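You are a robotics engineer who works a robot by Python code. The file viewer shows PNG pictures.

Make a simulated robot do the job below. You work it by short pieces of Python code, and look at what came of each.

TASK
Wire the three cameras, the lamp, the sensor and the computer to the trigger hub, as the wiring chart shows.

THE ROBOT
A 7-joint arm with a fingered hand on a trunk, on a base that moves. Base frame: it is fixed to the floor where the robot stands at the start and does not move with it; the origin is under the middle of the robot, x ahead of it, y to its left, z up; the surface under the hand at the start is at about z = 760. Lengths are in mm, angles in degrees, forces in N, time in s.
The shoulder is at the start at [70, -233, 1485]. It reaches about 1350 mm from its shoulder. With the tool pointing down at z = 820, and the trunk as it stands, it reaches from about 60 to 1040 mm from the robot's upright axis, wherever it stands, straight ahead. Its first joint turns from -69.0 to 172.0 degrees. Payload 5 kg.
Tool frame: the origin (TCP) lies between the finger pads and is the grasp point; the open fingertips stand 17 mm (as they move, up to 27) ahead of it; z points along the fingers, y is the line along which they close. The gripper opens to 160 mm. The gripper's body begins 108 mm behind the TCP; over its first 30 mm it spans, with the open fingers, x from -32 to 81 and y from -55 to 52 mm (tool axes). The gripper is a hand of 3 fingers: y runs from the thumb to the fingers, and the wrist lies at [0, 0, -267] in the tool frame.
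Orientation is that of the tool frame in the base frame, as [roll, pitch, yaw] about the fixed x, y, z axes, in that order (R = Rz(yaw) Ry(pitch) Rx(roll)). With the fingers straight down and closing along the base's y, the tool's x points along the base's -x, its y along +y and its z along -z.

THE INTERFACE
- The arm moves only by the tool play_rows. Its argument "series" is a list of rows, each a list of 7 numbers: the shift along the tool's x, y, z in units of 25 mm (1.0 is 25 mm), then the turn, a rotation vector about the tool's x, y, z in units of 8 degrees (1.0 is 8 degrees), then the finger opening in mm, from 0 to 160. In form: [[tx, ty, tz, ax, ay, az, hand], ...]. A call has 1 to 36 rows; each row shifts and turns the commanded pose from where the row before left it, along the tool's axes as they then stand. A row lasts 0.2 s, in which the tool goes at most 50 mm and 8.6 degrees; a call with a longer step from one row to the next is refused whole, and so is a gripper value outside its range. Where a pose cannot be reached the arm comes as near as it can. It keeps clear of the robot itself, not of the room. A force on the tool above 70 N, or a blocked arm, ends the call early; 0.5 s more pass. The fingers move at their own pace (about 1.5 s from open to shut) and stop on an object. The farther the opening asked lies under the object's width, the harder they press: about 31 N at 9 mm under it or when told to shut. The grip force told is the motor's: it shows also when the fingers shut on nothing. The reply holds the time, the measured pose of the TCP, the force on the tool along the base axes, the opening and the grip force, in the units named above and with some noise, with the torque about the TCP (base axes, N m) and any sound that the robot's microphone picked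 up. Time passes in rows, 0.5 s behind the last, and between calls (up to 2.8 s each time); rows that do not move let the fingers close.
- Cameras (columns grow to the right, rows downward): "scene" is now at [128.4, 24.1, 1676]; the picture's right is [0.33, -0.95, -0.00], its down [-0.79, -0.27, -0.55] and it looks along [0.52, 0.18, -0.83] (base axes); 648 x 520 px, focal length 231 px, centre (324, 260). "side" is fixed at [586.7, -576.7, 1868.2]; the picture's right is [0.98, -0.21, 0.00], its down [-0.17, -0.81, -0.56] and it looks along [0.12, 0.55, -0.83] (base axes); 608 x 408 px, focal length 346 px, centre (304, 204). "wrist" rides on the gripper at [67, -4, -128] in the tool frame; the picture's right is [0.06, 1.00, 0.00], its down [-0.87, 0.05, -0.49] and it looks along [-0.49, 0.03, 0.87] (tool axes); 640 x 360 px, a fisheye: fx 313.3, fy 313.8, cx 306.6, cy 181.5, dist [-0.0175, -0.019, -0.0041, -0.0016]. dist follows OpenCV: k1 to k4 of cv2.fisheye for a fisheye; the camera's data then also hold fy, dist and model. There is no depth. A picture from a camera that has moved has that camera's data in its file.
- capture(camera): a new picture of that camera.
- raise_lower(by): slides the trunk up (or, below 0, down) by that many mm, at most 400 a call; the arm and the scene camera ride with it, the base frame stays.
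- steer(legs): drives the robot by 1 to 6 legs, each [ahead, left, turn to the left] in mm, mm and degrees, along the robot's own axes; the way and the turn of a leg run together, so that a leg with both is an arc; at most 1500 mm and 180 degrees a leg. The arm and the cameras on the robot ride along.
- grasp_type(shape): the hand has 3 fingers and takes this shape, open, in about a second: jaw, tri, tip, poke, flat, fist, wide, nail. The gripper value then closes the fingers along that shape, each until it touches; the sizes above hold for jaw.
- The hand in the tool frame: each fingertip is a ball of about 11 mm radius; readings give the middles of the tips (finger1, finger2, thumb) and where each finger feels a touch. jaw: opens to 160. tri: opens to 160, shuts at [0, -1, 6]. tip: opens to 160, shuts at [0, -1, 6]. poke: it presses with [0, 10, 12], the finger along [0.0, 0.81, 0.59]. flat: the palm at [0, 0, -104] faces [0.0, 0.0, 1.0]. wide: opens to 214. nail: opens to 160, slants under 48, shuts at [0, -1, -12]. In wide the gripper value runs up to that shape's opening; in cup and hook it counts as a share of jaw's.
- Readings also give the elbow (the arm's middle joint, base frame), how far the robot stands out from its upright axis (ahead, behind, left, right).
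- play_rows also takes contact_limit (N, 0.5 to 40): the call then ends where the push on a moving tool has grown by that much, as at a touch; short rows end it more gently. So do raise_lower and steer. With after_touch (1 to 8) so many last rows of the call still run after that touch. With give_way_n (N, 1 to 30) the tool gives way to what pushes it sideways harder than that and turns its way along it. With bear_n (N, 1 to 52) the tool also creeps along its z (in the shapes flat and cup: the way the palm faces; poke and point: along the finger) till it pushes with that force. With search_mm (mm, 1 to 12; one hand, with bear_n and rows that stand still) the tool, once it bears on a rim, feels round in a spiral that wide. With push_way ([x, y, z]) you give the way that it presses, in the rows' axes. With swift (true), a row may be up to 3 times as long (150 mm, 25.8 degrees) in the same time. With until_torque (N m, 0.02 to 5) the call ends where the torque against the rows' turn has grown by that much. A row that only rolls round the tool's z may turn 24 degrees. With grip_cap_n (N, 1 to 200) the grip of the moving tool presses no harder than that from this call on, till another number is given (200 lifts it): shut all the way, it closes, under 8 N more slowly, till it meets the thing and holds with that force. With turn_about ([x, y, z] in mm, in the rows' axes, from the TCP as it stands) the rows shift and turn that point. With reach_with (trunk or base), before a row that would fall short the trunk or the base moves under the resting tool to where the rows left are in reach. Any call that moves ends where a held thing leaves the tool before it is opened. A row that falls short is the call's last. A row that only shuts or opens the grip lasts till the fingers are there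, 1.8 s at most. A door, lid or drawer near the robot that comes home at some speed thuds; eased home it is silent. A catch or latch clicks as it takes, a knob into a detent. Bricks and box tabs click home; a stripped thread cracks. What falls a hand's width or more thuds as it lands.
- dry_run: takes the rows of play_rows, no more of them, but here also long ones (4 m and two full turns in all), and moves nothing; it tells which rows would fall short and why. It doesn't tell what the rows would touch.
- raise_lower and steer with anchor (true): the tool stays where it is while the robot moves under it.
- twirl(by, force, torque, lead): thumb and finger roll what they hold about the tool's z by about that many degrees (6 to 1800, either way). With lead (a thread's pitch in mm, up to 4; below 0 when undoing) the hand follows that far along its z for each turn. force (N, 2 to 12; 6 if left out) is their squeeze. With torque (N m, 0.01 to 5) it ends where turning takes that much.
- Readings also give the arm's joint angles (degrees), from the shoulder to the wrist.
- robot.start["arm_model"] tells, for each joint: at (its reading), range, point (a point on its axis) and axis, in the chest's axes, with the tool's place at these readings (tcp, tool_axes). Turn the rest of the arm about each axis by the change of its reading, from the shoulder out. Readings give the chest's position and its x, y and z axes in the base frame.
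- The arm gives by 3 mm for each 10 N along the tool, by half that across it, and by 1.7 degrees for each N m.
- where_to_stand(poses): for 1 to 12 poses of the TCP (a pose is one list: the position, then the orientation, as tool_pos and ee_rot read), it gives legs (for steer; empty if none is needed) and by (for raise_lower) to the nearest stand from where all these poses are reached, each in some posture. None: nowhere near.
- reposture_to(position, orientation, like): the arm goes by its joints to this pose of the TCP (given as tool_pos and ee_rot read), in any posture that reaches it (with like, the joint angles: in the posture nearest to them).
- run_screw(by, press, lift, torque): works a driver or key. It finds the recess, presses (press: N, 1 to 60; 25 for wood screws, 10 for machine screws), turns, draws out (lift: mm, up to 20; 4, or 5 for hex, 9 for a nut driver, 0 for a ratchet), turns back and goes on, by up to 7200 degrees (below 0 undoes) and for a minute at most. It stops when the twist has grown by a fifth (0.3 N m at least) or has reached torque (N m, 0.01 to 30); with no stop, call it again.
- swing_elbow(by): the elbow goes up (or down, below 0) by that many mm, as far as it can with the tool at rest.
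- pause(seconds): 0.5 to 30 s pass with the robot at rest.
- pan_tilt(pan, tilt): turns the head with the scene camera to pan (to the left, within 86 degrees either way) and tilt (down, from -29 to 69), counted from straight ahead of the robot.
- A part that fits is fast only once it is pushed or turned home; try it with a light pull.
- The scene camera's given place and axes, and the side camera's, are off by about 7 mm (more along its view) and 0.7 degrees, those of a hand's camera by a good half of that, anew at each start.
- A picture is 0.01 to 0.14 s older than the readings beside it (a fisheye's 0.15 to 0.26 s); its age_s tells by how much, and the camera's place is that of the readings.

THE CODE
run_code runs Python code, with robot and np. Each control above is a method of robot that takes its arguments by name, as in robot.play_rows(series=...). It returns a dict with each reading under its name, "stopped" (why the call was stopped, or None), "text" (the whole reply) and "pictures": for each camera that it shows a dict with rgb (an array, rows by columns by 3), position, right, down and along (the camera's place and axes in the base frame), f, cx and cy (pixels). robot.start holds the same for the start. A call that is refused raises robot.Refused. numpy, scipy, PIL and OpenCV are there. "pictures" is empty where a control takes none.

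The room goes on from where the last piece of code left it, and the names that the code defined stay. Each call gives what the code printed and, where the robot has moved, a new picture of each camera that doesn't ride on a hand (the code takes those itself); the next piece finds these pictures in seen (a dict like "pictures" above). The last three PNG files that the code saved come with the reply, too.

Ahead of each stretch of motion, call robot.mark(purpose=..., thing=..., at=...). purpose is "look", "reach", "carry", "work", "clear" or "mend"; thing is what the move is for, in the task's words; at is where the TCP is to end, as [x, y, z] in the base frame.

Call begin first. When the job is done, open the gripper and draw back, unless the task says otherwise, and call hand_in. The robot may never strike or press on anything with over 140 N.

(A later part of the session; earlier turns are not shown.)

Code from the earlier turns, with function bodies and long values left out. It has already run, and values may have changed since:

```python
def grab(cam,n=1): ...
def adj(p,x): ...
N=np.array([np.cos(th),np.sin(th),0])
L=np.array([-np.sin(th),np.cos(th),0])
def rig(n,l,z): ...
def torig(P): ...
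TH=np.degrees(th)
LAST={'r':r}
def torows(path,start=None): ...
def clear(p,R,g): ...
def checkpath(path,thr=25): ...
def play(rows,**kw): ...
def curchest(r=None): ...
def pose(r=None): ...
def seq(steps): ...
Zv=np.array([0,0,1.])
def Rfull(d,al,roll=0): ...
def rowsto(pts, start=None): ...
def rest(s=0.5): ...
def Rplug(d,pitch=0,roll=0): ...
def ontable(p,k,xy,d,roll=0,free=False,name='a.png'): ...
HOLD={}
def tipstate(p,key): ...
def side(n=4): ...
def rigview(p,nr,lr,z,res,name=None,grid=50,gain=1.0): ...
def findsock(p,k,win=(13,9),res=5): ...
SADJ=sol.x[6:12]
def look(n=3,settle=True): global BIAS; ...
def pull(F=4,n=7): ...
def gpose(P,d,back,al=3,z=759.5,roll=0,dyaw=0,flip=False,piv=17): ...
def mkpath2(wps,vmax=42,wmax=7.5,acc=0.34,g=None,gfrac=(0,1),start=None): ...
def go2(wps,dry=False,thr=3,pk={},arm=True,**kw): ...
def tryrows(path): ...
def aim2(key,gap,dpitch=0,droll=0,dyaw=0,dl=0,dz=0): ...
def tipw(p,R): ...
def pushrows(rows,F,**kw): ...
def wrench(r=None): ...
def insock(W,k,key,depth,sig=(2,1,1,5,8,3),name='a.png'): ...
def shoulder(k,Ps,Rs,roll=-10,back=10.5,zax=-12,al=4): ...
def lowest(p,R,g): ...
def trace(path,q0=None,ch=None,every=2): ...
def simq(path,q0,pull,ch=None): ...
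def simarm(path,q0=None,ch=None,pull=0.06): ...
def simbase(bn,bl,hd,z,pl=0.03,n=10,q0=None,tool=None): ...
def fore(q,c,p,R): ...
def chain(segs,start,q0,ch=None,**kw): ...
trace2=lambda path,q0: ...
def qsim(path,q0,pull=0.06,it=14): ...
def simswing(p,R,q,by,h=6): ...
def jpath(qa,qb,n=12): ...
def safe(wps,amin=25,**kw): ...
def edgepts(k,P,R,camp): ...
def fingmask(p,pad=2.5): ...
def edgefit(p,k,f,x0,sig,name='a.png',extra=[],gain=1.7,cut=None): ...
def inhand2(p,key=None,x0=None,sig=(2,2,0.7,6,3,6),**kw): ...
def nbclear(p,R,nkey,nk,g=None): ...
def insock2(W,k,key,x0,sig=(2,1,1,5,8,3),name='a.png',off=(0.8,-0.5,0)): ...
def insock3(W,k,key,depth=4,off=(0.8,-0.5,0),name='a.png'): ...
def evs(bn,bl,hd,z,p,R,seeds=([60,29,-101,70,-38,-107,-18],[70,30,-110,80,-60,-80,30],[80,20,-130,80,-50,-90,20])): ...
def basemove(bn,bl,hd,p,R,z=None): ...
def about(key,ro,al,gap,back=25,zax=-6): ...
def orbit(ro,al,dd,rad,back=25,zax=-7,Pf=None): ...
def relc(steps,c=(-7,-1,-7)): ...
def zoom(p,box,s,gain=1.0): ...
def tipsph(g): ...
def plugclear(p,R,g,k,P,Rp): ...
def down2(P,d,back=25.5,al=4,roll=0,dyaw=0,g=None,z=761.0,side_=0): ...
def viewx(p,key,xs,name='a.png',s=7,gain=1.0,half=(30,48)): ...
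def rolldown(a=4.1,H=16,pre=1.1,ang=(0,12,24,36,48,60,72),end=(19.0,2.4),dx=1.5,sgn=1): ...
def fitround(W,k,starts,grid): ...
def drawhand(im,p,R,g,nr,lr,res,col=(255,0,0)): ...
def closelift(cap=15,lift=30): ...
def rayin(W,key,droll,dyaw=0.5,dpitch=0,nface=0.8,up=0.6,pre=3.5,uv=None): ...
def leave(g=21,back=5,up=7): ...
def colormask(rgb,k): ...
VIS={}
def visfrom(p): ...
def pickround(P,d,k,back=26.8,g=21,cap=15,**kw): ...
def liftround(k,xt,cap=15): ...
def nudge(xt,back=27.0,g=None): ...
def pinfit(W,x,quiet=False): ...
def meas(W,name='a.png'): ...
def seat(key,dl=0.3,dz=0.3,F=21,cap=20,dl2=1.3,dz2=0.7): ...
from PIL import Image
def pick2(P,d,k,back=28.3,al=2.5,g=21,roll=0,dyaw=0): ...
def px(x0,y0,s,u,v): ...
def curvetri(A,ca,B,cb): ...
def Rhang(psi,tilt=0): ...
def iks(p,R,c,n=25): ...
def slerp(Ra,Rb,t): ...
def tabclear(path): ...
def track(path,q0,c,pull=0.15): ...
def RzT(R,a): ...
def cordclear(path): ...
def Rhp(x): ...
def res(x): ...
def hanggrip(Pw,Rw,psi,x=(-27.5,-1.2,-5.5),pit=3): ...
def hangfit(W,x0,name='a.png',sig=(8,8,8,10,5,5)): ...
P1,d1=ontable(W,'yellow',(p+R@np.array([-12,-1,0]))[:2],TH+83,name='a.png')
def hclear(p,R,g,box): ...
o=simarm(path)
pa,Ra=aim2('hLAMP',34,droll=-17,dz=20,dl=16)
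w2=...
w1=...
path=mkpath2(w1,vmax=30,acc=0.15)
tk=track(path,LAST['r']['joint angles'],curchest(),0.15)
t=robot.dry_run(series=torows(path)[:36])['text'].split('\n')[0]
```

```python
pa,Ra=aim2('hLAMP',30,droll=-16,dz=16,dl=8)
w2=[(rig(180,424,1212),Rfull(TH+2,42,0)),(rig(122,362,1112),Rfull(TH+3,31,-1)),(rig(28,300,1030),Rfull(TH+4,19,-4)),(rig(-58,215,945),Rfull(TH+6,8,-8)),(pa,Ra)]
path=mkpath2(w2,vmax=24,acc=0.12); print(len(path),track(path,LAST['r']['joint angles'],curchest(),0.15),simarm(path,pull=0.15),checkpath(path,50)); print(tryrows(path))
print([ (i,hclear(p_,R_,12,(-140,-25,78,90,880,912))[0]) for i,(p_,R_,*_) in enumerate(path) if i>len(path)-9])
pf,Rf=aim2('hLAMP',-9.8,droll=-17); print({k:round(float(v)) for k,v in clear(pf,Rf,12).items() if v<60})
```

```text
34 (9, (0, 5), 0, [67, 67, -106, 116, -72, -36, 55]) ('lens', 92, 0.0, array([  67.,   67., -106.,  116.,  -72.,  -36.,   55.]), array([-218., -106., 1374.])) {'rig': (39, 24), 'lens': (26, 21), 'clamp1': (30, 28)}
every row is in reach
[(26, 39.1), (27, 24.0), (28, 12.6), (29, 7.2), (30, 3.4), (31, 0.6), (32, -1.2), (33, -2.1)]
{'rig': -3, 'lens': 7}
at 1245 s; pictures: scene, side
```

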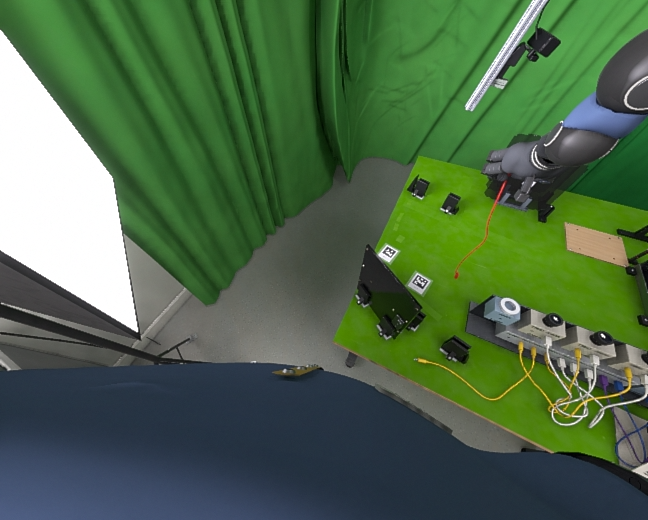

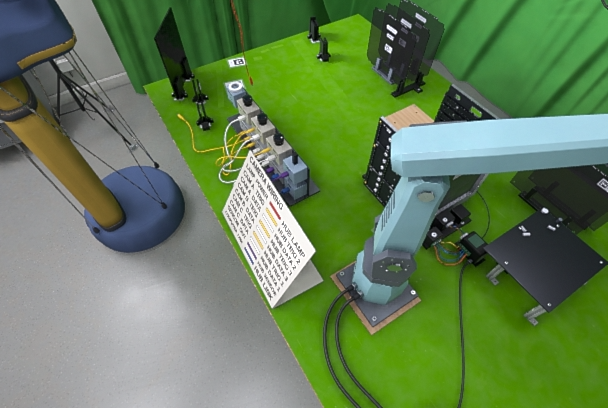

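```python
pa,Ra=aim2('hLAMP',24,droll=-16,dz=6,dl=10)
w2=[(rig(180,424,1212),Rfull(TH+2,42,0)),(rig(122,362,1112),Rfull(TH+3,31,-1)),(rig(28,300,1030),Rfull(TH+4,19,-4)),(rig(-56,222,940),Rfull(TH+8,7,-7)),(rig(-66,176,845),Rfull(TH+7,3,-12)),(pa,Ra)]
path=mkpath2(w2,vmax=24,acc=0.12); c_=checkpath(path,50); print(len(path),c_,tryrows(path),min(hclear(p_,R_,12,(-140,-25,78,90,880,912))[0] for p_,R_,*_ in path))
if c_.get('clamp1',(99,))[0]>12:
    r=go2(w2,vmax=24,acc=0.12)
    W=look(4); viewx(W,'hLAMP',[HOLD['x']],half=(36,60),s=7,gain=1.3); print(findsock(W,'hLAMP',win=(9,9))); T=tipstate(W,'hLAMP')
    Image.fromarray(np.clip(W['rgb']*1.2,0,255).astype('uint8')).resize((1280,720)).save('b.png')
    C=adj(grab('scene',3),SADJ); rigview(C,(-290,260),(0,600),763,1.6,'c.png')
```

```text
35 {'rig': (31, 34), 'lens': (26, 21), 'clamp1': (19, 28)} every row is in reach 1.6
near: {'clamp1': (19, 28)}
t1256.1 pos[499.9 566.6 812.4] rig[-62.5 151.5 812.4] d23.7 al2.0 roll-16.1 F(n,l,z)[-0.5  0.3 -0.6] M[-0.04, 0.03, -0.03] w0.8 ff15.5 q[  78   64 -122  116  -66  -34   57] el[ 466  304 1411] 
   > touch: [[10.0, 3.0, -4.3], [-13.7, 3.4, -4.8], [-4.3, -6.1, -4.3]]
   > joints allow a turn about the tool's z of: [110.0, -230.0]
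(array([277.7374348 , 258.73499545]), (0.1, 0.54), (6.2, 6.4))
tip n -24.6 dl 9.5 dz 5.6  yaw/pitch/roll [ -0.1  -0.1 -16. ]
at 1257 s; pictures: scene, side, a.png, b.png, c.png
```

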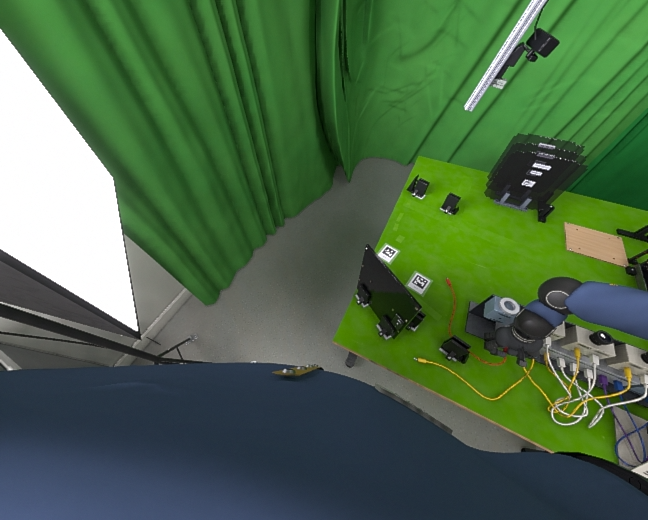

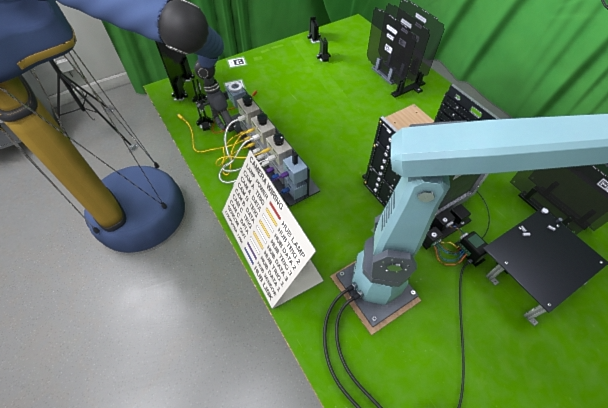

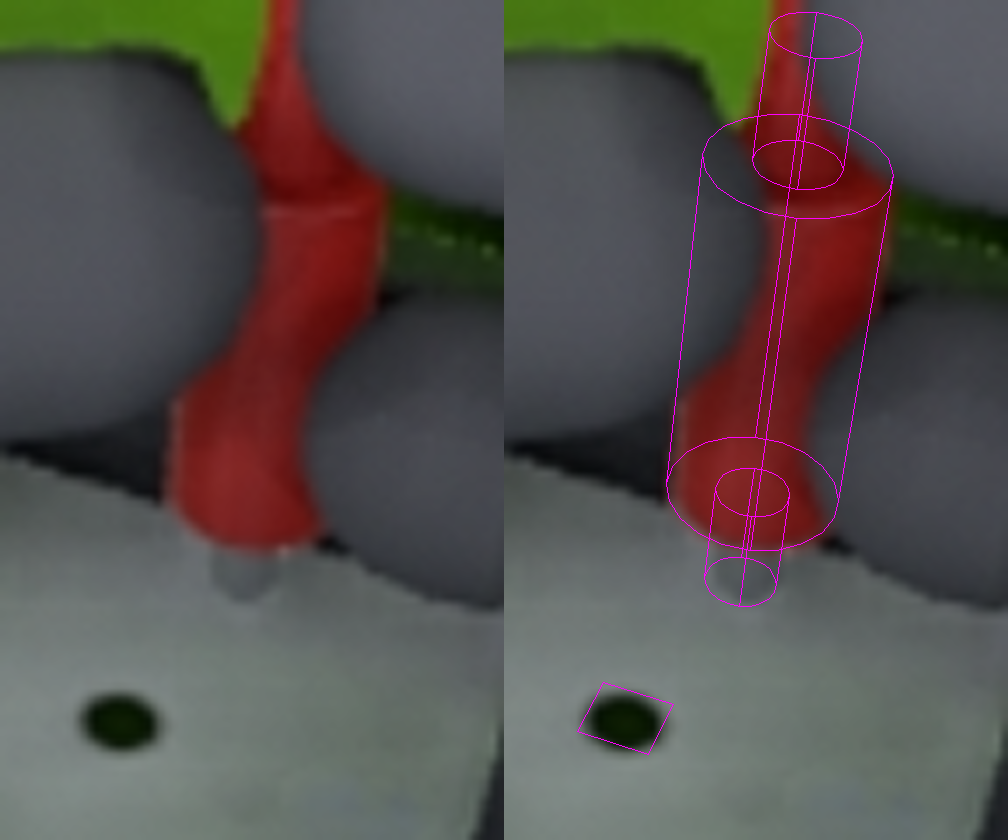

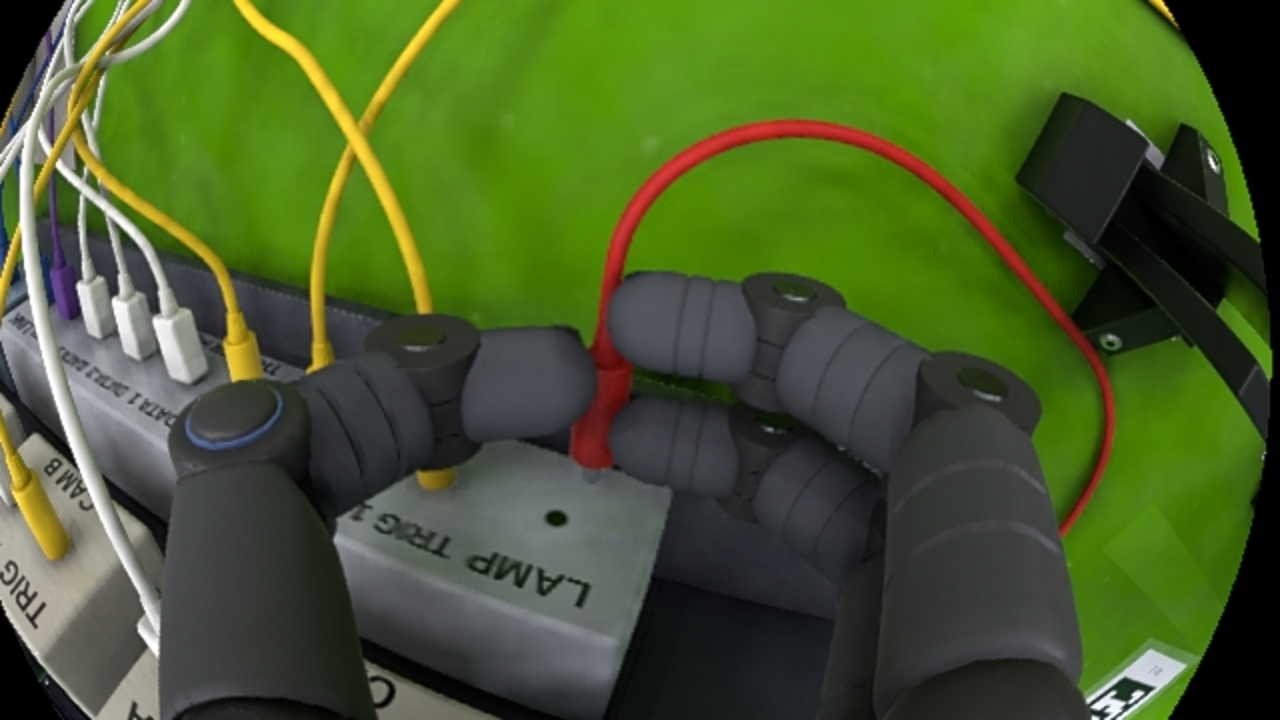

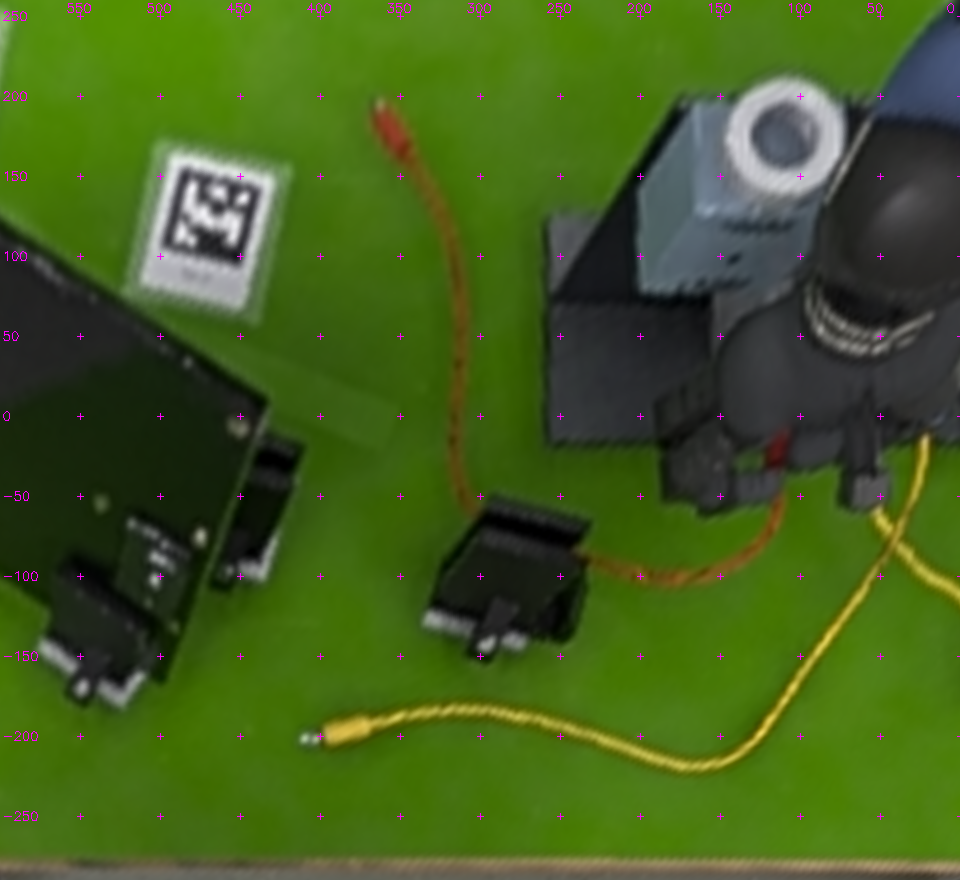

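```python
HOLD['x']=np.array([-26.6,-2.3,-2.9,-2.0,3.6,0])
pa,Ra=aim2('hLAMP',8,droll=-17,dz=1.8,dyaw=0.8,dl=0.5)
r=go2([(pa,Ra)],vmax=12,thr=-5)
W=look(5); T=tipstate(W,'hLAMP'); print(findsock(W,'hLAMP',win=(7,6))); viewx(W,'hLAMP',[HOLD['x']],half=(32,56),s=7,gain=1.8)
```

```text
near: {'rig': (17, 3)}
t1258.2 pos[523.2 562.1 806.9] rig[-42.2 139.3 806.9] d22.9 al2.9 roll-17.3 F(n,l,z)[0.1 0.5 0.2] M[-0.05, 0.01, 0.01] w0.8 ff15.6 q[  78   64 -121  114  -66  -34   56] el[ 469  307 1412] 
   > touch: [[9.7, 1.6, -4.7], [-13.2, 4.3, -5.4], [-3.8, -5.9, -5.8]]
   > joints allow a turn about the tool's z of: [120.0, -230.0]
tip n -8.1 dl -1.8 dz 2.5  yaw/pitch/roll [  0.5  -0.1 -17.3]
(array([296.15616667, 246.84336352]), (-1.44, 0.36), (6.4, 6.4))
at 1259 s; pictures: scene, side, a.png
```

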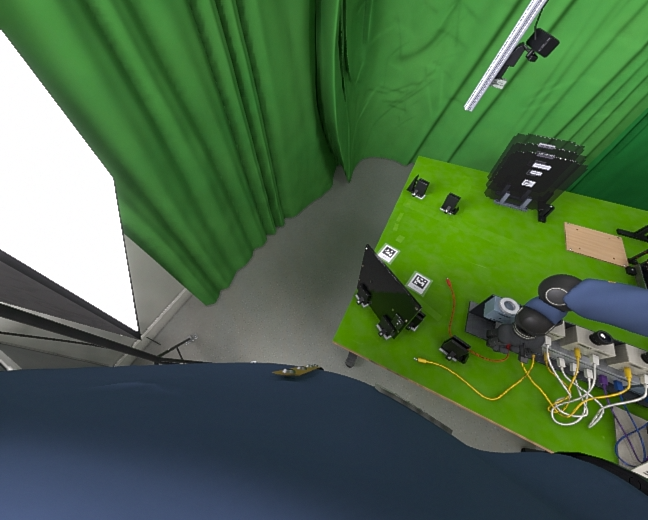

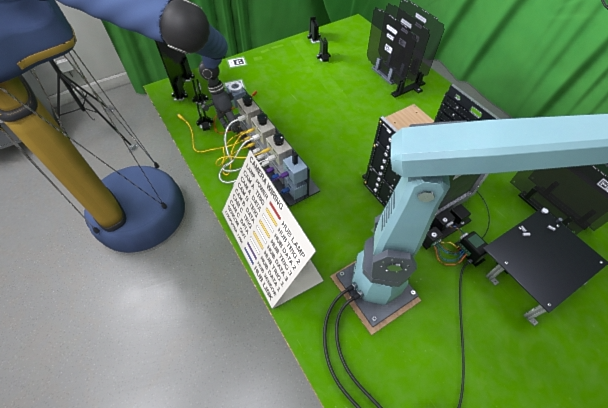

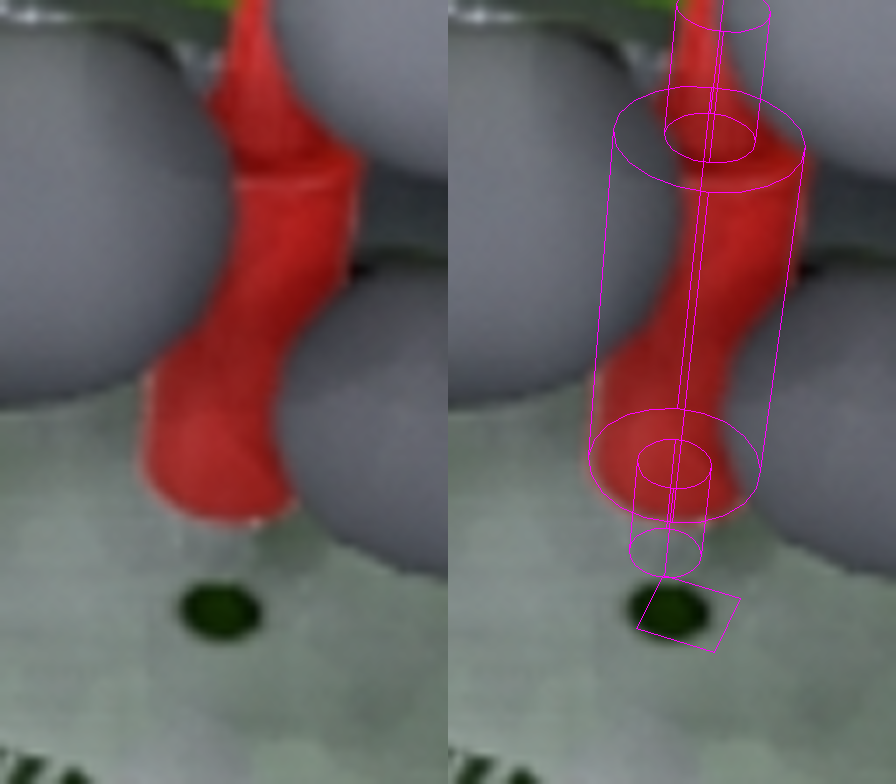

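```python
HOLD['x']=np.array([-26.6,-2.3,-2.9,-2.3,3.8,0])
robot.mark(purpose='work',thing='red lamp plug into hub LAMP',at=[float(v) for v in aim2('hLAMP',-10,droll=-17)[0]])
r=rayin(W,'hLAMP',-17,dyaw=0.8,nface=1.0,up=0.4,uv=findsock(W,'hLAMP',win=(7,6))[0]); wrench()
W=look(4,settle=False); T=tipstate(W,'hLAMP'); viewx(W,'hLAMP',[HOLD['x']],half=(32,56),s=7,gain=1.8)
```

```text
socket [ 1.   -1.67 -0.19]
t1259.7 pos[527.6 562.8 807.7] rig[-37.9 138.4 807.7] d22.9 al3.2 roll-17.2 F(n,l,z)[-0.2  0.1 -0.1] M[-0.01, 0.03, 0.0] w0.8 ff16.6 q[  78   64 -121  114  -66  -34   55] el[ 466  309 1411] 
   > touch: [[10.0, 2.4, -5.2], [-13.4, 3.4, -4.7], [-3.5, -6.0, -5.0]]
   > joints allow a turn about the tool's z of: [120.0, -230.0]
t1260.8 pos[532.2 564.9 803.3] rig[-32.8 138.8 803.3] d23.1 al3.0 roll-17.1 F(n,l,z)[-0.4  0.7 -1.2] M[0.0, 0.03, 0.04] w1.0 ff15.8 q[  78   63 -122  113  -65  -34   55] el[ 472  313 1410] STOP:stopped in row 2: the force on the tool changed by as much as was asked; the commanded pose now lies on the row's line, as far along as the tool got
   > touch: [[10.3, 1.1, -5.4], [-15.5, 4.3, -4.9], [-3.3, -6.2, -4.6]]
   > joints allow a turn about the tool's z of: [120.0, -230.0]
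   > stopped in row 2: the force on the tool changed by as much as was asked; the commanded pose now lies on the row's line, as far along as the tool got
F nlz [-0.4  0.7 -1.2] M nlz [0.01 0.03 0.04]
tip n 0.7 dl -1.4 dz -0.4  yaw/pitch/roll [  0.6  -0.1 -17.1]
at 1261 s; pictures: scene, side, a.png
```

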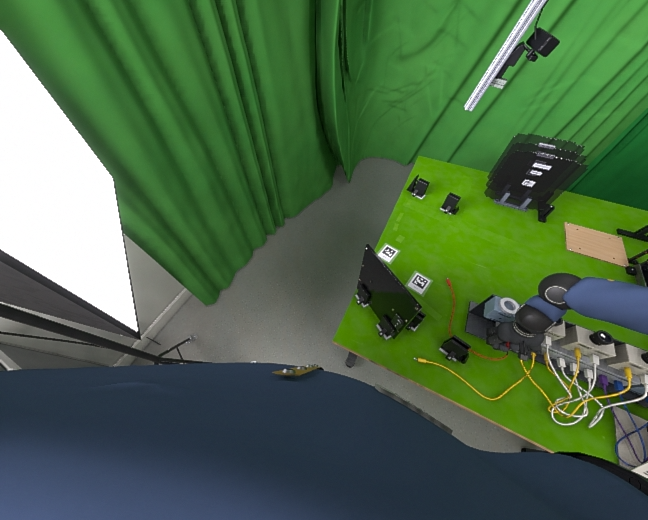

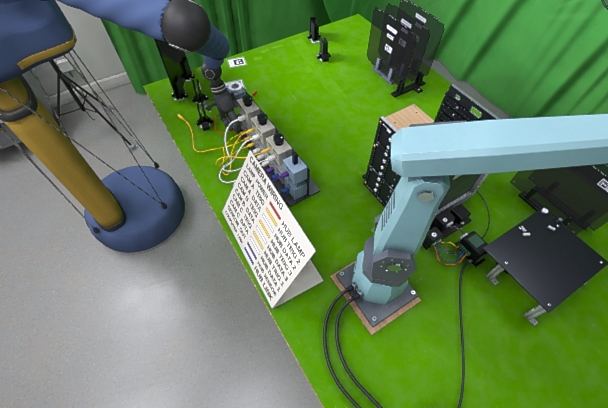

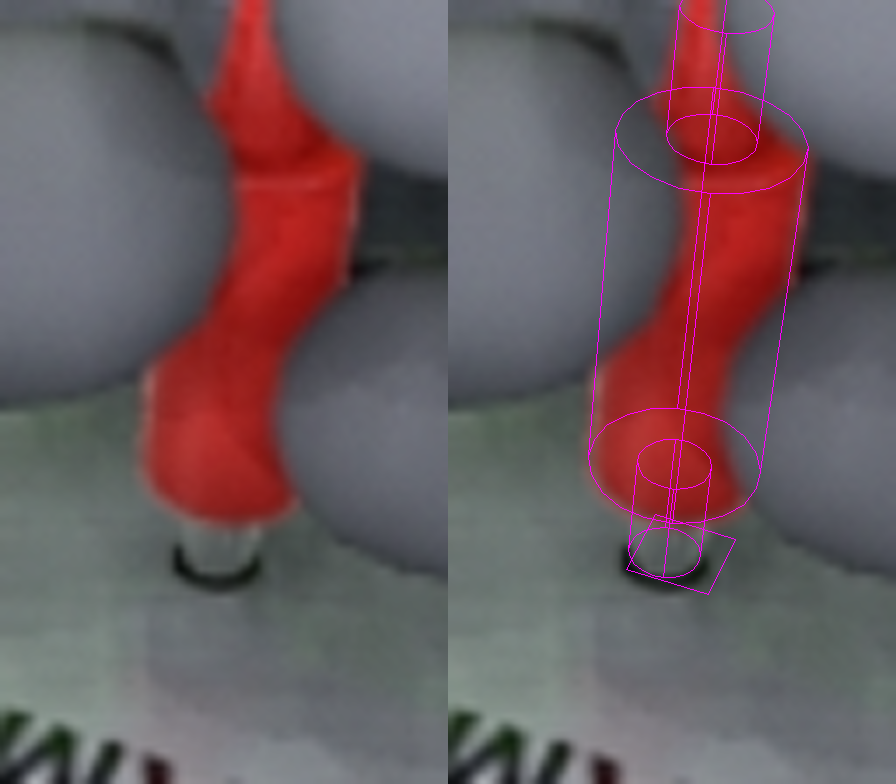

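```python
r=pushrows(seq([(Zv*0.7,1,None),(0*Zv,6,None)]),7); wrench()
W=look(3,settle=False); T=tipstate(W,'hLAMP'); viewx(W,'hLAMP',[HOLD['x']],half=(32,56),s=7,gain=1.8)
```

```text
t1262.4 pos[534.2 564.2 804.4] rig[-31.1 137.5 804.4] d23.1 al2.9 roll-17.3 F(n,l,z)[-6.   1.6 -1. ] M[-0.02, 0.03, 0.02] w0.6 ff16.1 q[  78   63 -122  113  -65  -33   55] el[ 472  313 1410] 
   > mean force: [-4.38, -0.99, -1.42]
   > touch: [[10.3, 1.5, -5.1], [-15.4, 3.8, -4.4], [-4.4, -5.7, -6.0]]
   > joints allow a turn about the tool's z of: [120.0, -230.0]
F nlz [-4.5  0.6 -1.4] M nlz [-0.01  0.04  0.02]
tip n 5.2 dl -0.1 dz 0.6  yaw/pitch/roll [  0.5   0.1 -17.1]
at 1262 s; pictures: scene, side, a.png
```

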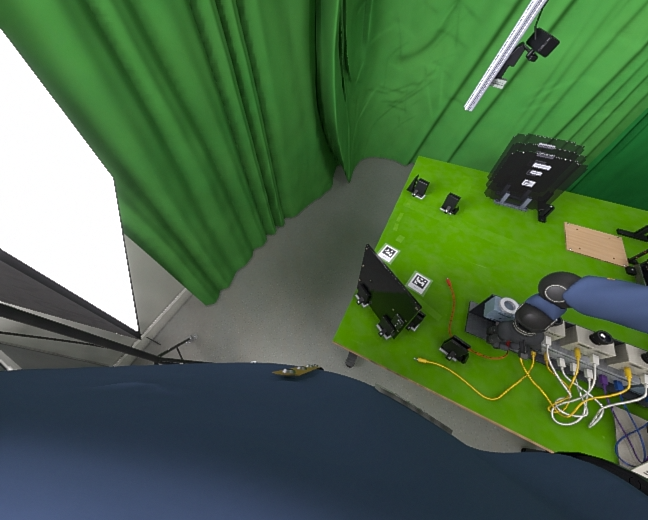

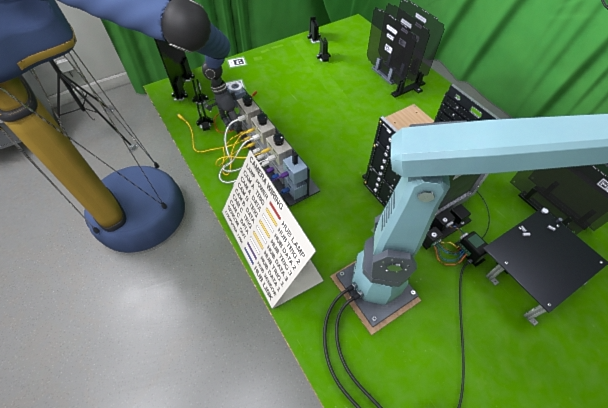

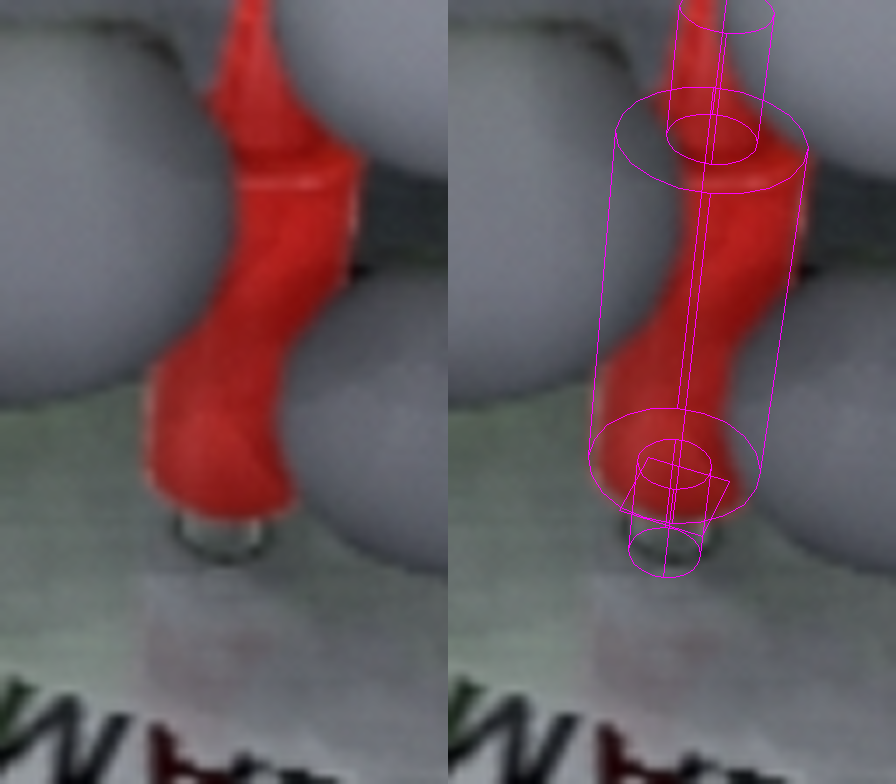

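```python
r=pushrows(seq([(L*1.0-Zv*0.1,3,None),(0*Zv,9,None)]),19,grip_cap_n=21); wrench()
W=look(3,settle=False); T=tipstate(W,'hLAMP'); viewx(W,'hLAMP',[HOLD['x']],half=(32,56),s=7,gain=1.8)
```

```text
t1264.9 pos[540.3 568.2 805.3] rig[-24.  139.1 805.3] d23.2 al2.8 roll-17.2 F(n,l,z)[-19.8   0.2   1.4] M[0.02, -0.06, -0.03] w0.0 ff20.2 q[  78   62 -121  112  -65  -33   54] el[ 474  319 1410] 
   > mean force: [-15.46, -5.78, 0.93]
   > touch: [[11.2, 1.8, -4.5], [-14.7, 4.2, -5.6], [-4.4, -5.3, -4.2]]
   > joints allow a turn about the tool's z of: [120.0, -230.0]
   > heard: snap
F nlz [-16.5  -0.1   0.9] M nlz [-0.   -0.06 -0.03]
tip n 10.5 dl 0.1 dz -0.0  yaw/pitch/roll [  0.4   0.  -17.1]
at 1265 s; pictures: scene, side, a.png
```

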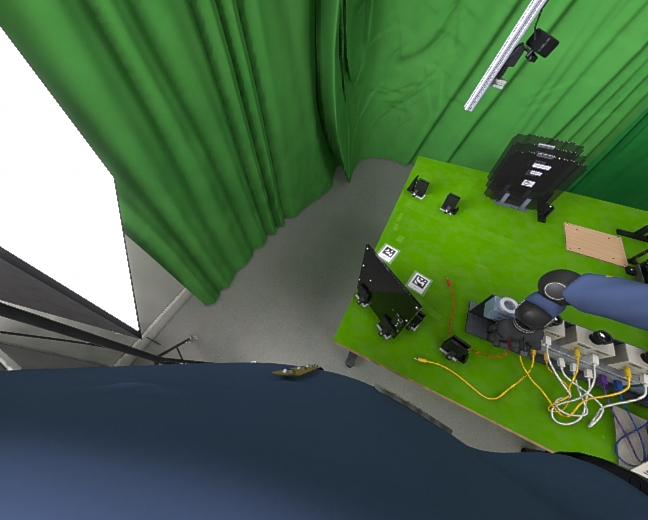

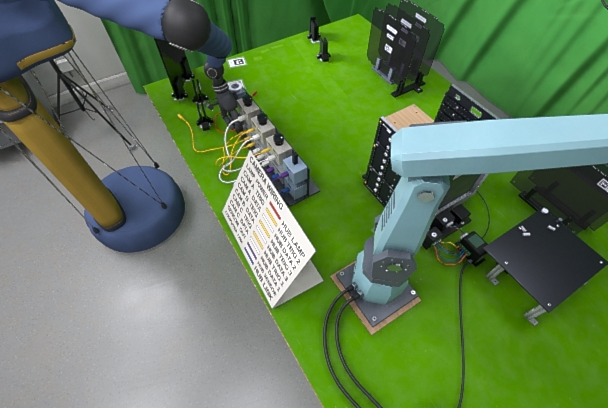

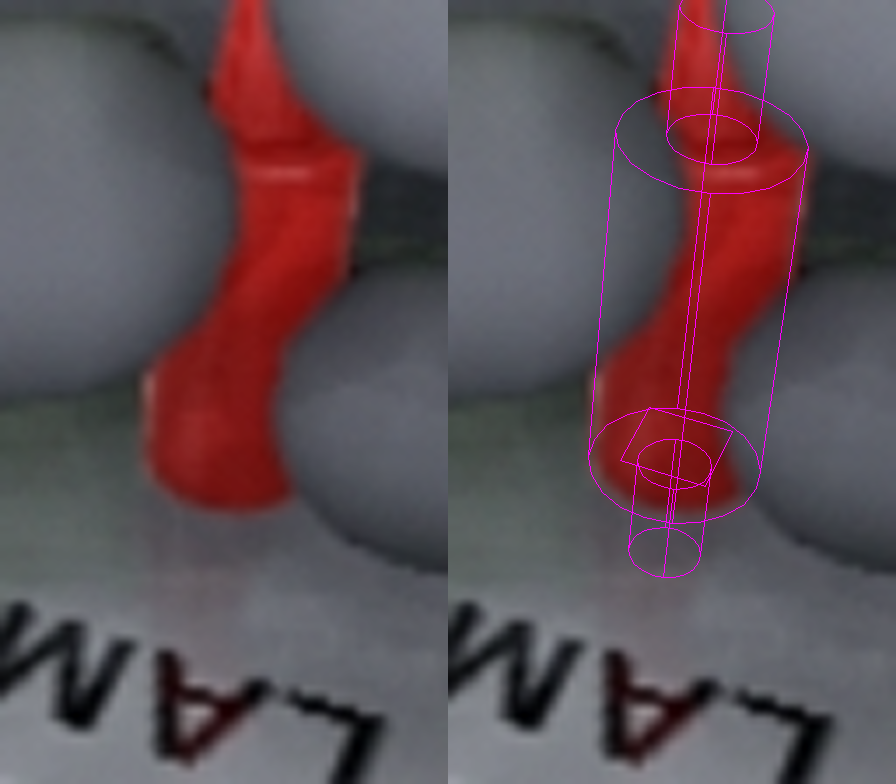

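```python
r=pull(3.4,9); f,m=wrench()
W=look(3,settle=False); T=tipstate(W,'hLAMP'); viewx(W,'hLAMP',[HOLD['x']],half=(32,56),s=6,gain=1.8,name='c.png')
if T[0]>5.5 and f[0]>1.5:
    p,R=pose(); robot.mark(purpose='clear',thing='red lamp plug in hub LAMP',at=[float(v) for v in p-N*30+L*25+Zv*14])
    r=play(rowsto([(p,R,18,1),(p-N*20-R[:,2]*3,R,18,2),(p-N*26+L*6+Zv*10,R,18,1)])); wrench()
    W=look(3,settle=False); Image.fromarray(np.clip(W['rgb']*1.2,0,255).astype('uint8')).resize((1280,720)).save('b.png')
    pg,Rg=gpose(P1,d1,28.2,2.5,761,dyaw=-14,roll=-1)
    w=[(rig(-68,185,850),Rfull(TH+8,3,-12)),(rig(-105,215,950),Rfull(TH+22,3,-5)),(rig(-205,320,965),Rfull(TH+66,3,-2)),(rig(-218,374,890),Rfull(TH+86,3,-1)),(pg+Zv*48-N*10,Rg)]
    path=mkpath2(w,g=23,vmax=36); print(len(path),checkpath(path,50),simarm(path),tryrows(path),min(hclear(p_,R_,18,(-140,-25,78,90,880,912))[0] for p_,R_,*_ in path[1:]))
```

```text
t1266.9 pos[536.1 570.1 807.3] rig[-27.4 142.4 807.3] d23.0 al3.1 roll-17.1 F(n,l,z)[ 3.4 -1.5 -0.8] M[-0.02, 0.07, -0.06] w0.0 ff20.4 q[  78   63 -121  112  -65  -33   55] el[ 472  317 1407] 
   > mean force: [2.89, -0.53, -1.06]
   > touch: [[10.0, 2.0, -3.9], [-12.7, 4.1, -3.9], [-4.0, -6.0, -3.5]]
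   > joints allow a turn about the tool's z of: [120.0, -230.0]
F nlz [ 2.5 -1.5 -1.1] M nlz [ 0.01  0.07 -0.06]
tip n 8.2 dl 0.2 dz 0.9  yaw/pitch/roll [  0.5  -0.1 -17. ]
t1269.0 pos[508.  563.4 815.3] rig[-56.  145.6 815.3] d23.1 al3.0 roll-17.1 F(n,l,z)[-0.2 -0.5  0. ] M[-0.02, -0.01, -0.03] w18.7 ff0.1 q[  78   64 -121  116  -67  -35   58] el[ 465  306 1411] 
   > joints allow a turn about the tool's z of: [110.0, -230.0]
F nlz [-0.2 -0.5  0. ] M nlz [-0.02 -0.   -0.03]
18 {'rig': (34, 0), 'lens': (42, 0), 'clamp1': (15, 2), 'clamp2': (46, 17), 'clamp1b': (43, 1)} ('lens', 91, 21.3, array([  61.,   57., -109.,  131.,  -61.,  -40.,  -16.]), array([-170.,  -49., 1313.])) would fall short: row 11, 12 (row 11: joint 4 at its end (1 is at the shoulder); short by 23.0 mm and 7.0 degrees; another posture of the arm reaches  19.2
at 1269 s; pictures: scene, side, c.png, b.png
```

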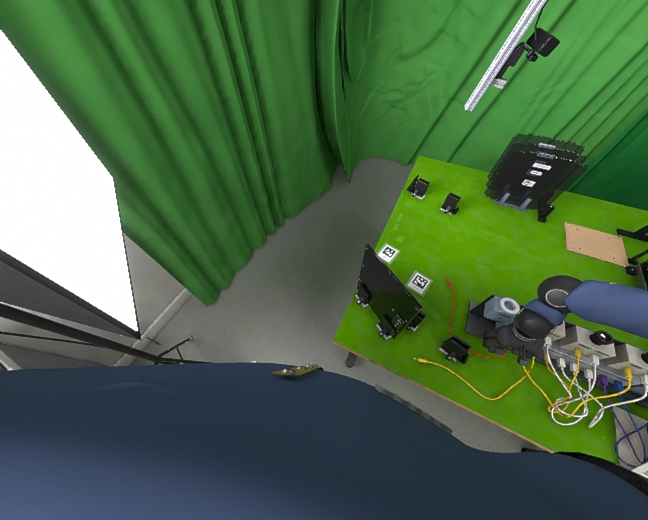

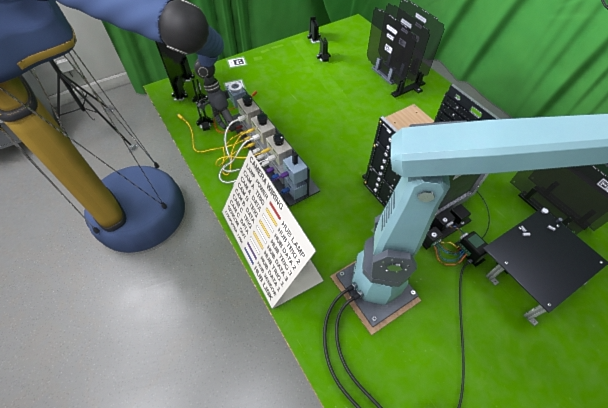

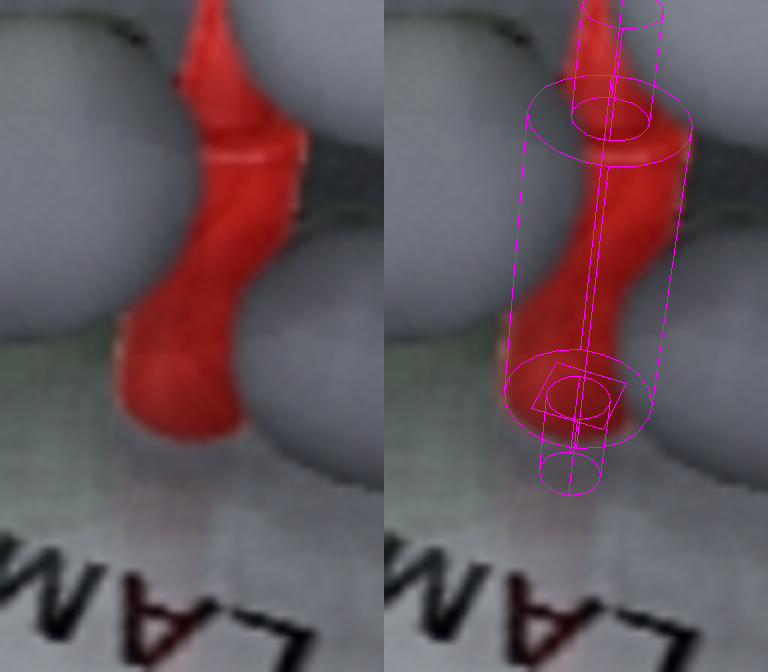

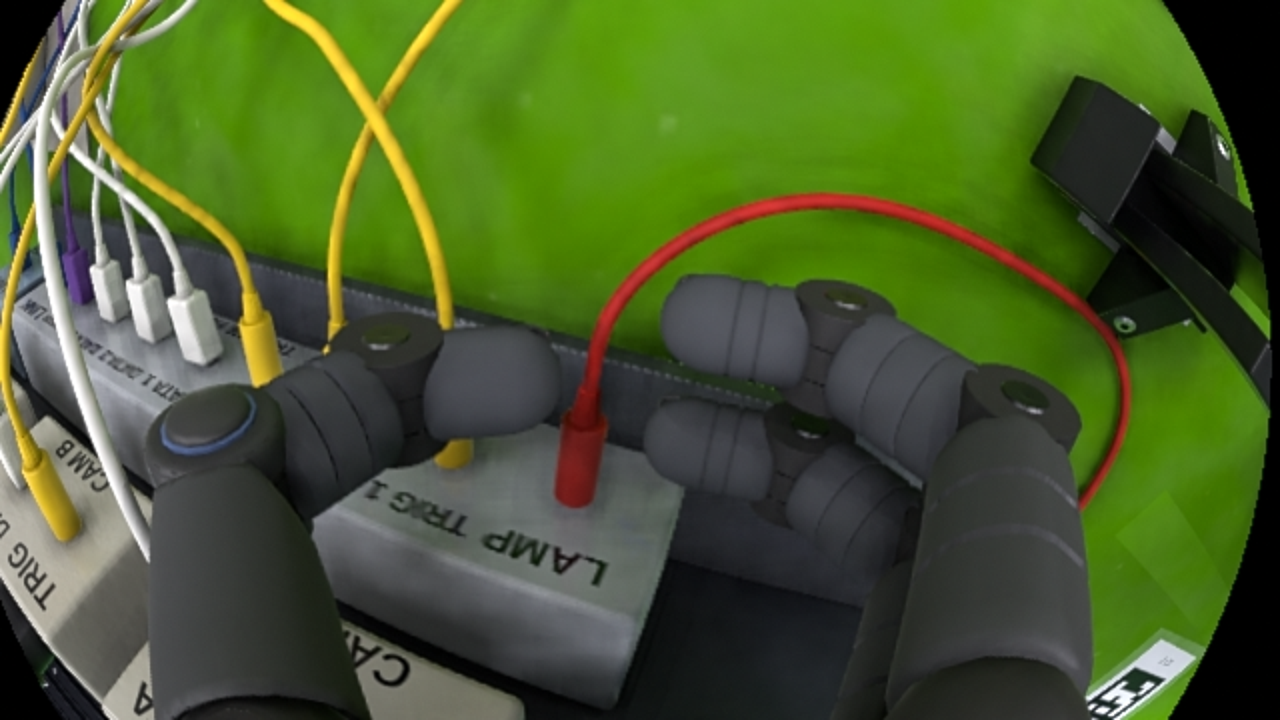

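```python
w=[(rig(-68,178,850),Rfull(TH+8,3,-12)),(rig(-135,190,915),Rfull(TH+34,1,-4)),(rig(-228,285,882),Rfull(TH+74,1,1)),(rig(-220,370,850),Rfull(TH+86,2,0)),(pg+Zv*46-N*10,Rg)]
path=mkpath2(w,g=23,vmax=34); t=tryrows(path); c_=checkpath(path,50); print(len(path),c_,simarm(path),track(path,LAST['r']['joint angles'],curchest()),t,min(hclear(p_,R_,18,(-140,-25,60,90,860,912))[0] for p_,R_,*_ in path[1:]))
if t.startswith('every') and c_['clamp1'][0]>=10:
    robot.mark(purpose='reach',thing='free plug of the TRIG 2 cable',at=[float(v) for v in pg])
    r=go2(w,g=23,vmax=34)
    W=look(4); VIS['m']=None
    P1,d1=ontable(W,'yellow',(P1-Rplug(d1)[:,0]*14)[:2],d1,name='a.png'); print(torig(P1),d1-TH)
    Image.fromarray(np.clip(W['rgb']*1.2,0,255).astype('uint8')).resize((1280,720)).save('b.png')
```

```text
17 {'rig': (33, 0), 'lens': (41, 0), 'clamp1': (5, 13), 'clamp2': (46, 16), 'clamp1b': (46, 16)} ('lens', 91, 0.0, array([  59.,   58., -107.,  131.,  -62.,  -40.,  -17.]), array([-177.,  -52., 1305.])) (6, (11, 4), 0, [55, 58, -102, 131, -64, -41, -17]) every row is in reach 14.7
at 1269 s; pictures: scene, side
```

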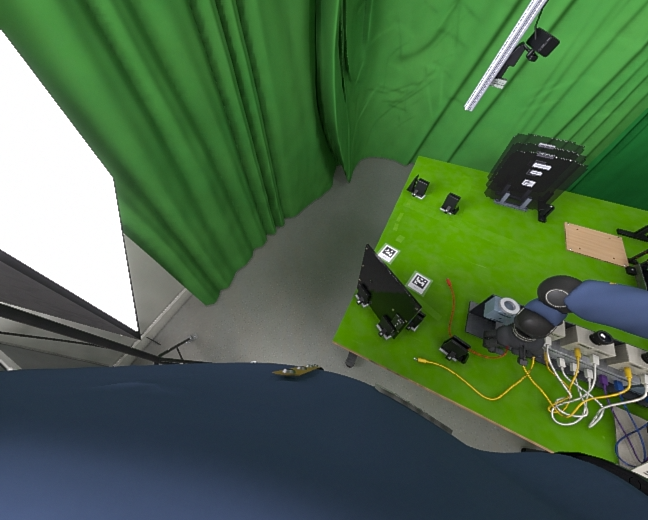

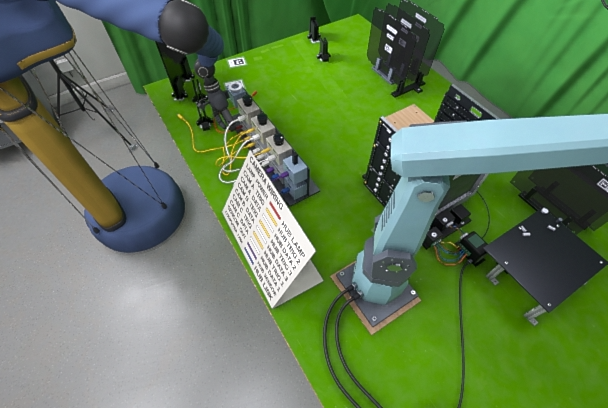

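```python
w=[(rig(-68,178,850),Rfull(TH+8,3,-12)),(rig(-135,190,915),Rfull(TH+34,1,-4)),(rig(-232,288,884),Rfull(TH+74,1,1)),(rig(-230,378,856),Rfull(TH+87,2,0)),(pg+Zv*46-N*12+L*3,Rg)]
path=mkpath2(w,g=23,vmax=34); t=tryrows(path); c_=checkpath(path,50); print(len(path),c_,t)
if t.startswith('every') and c_['clamp1'][0]>=10:
    robot.mark(purpose='reach',thing='free plug of the TRIG 2 cable',at=[float(v) for v in pg])
    r=go2(w,g=23,vmax=34)
    W=look(4); VIS['m']=None
    P1,d1=ontable(W,'yellow',(P1-Rplug(d1)[:,0]*14)[:2],d1,name='a.png'); print(torig(P1),d1-TH)
    Image.fromarray(np.clip(W['rgb']*1.2,0,255).astype('uint8')).resize((1280,720)).save('b.png')
```

```text
17 {'rig': (33, 0), 'lens': (41, 0), 'clamp1': (19, 13), 'clamp2': (44, 16), 'clamp1b': (47, 0)} every row is in reach
near: {'clamp1': (19, 13)}
t1272.7 pos[281.6 728.9 806.3] rig[-212.1  378.7  806.3] d109.1 al2.3 roll-0.9 F(n,l,z)[ 0.2  0.2 -0.4] M[-0.01, -0.01, 0.02] w22.0 ff0.0 q[  70   54 -122  132  -55  -40  -13] el[ 497  385 1349] 
   > joints allow a turn about the tool's z of: [190.0, -160.0]
yellow mid [289.1 743.  123.7] front [281.4 754.5 765.5] rms 0.114
[-203.50072486  402.87146452  765.5       ] 103.63959807733275
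at 1273 s; pictures: scene, side, a.png, b.png
```

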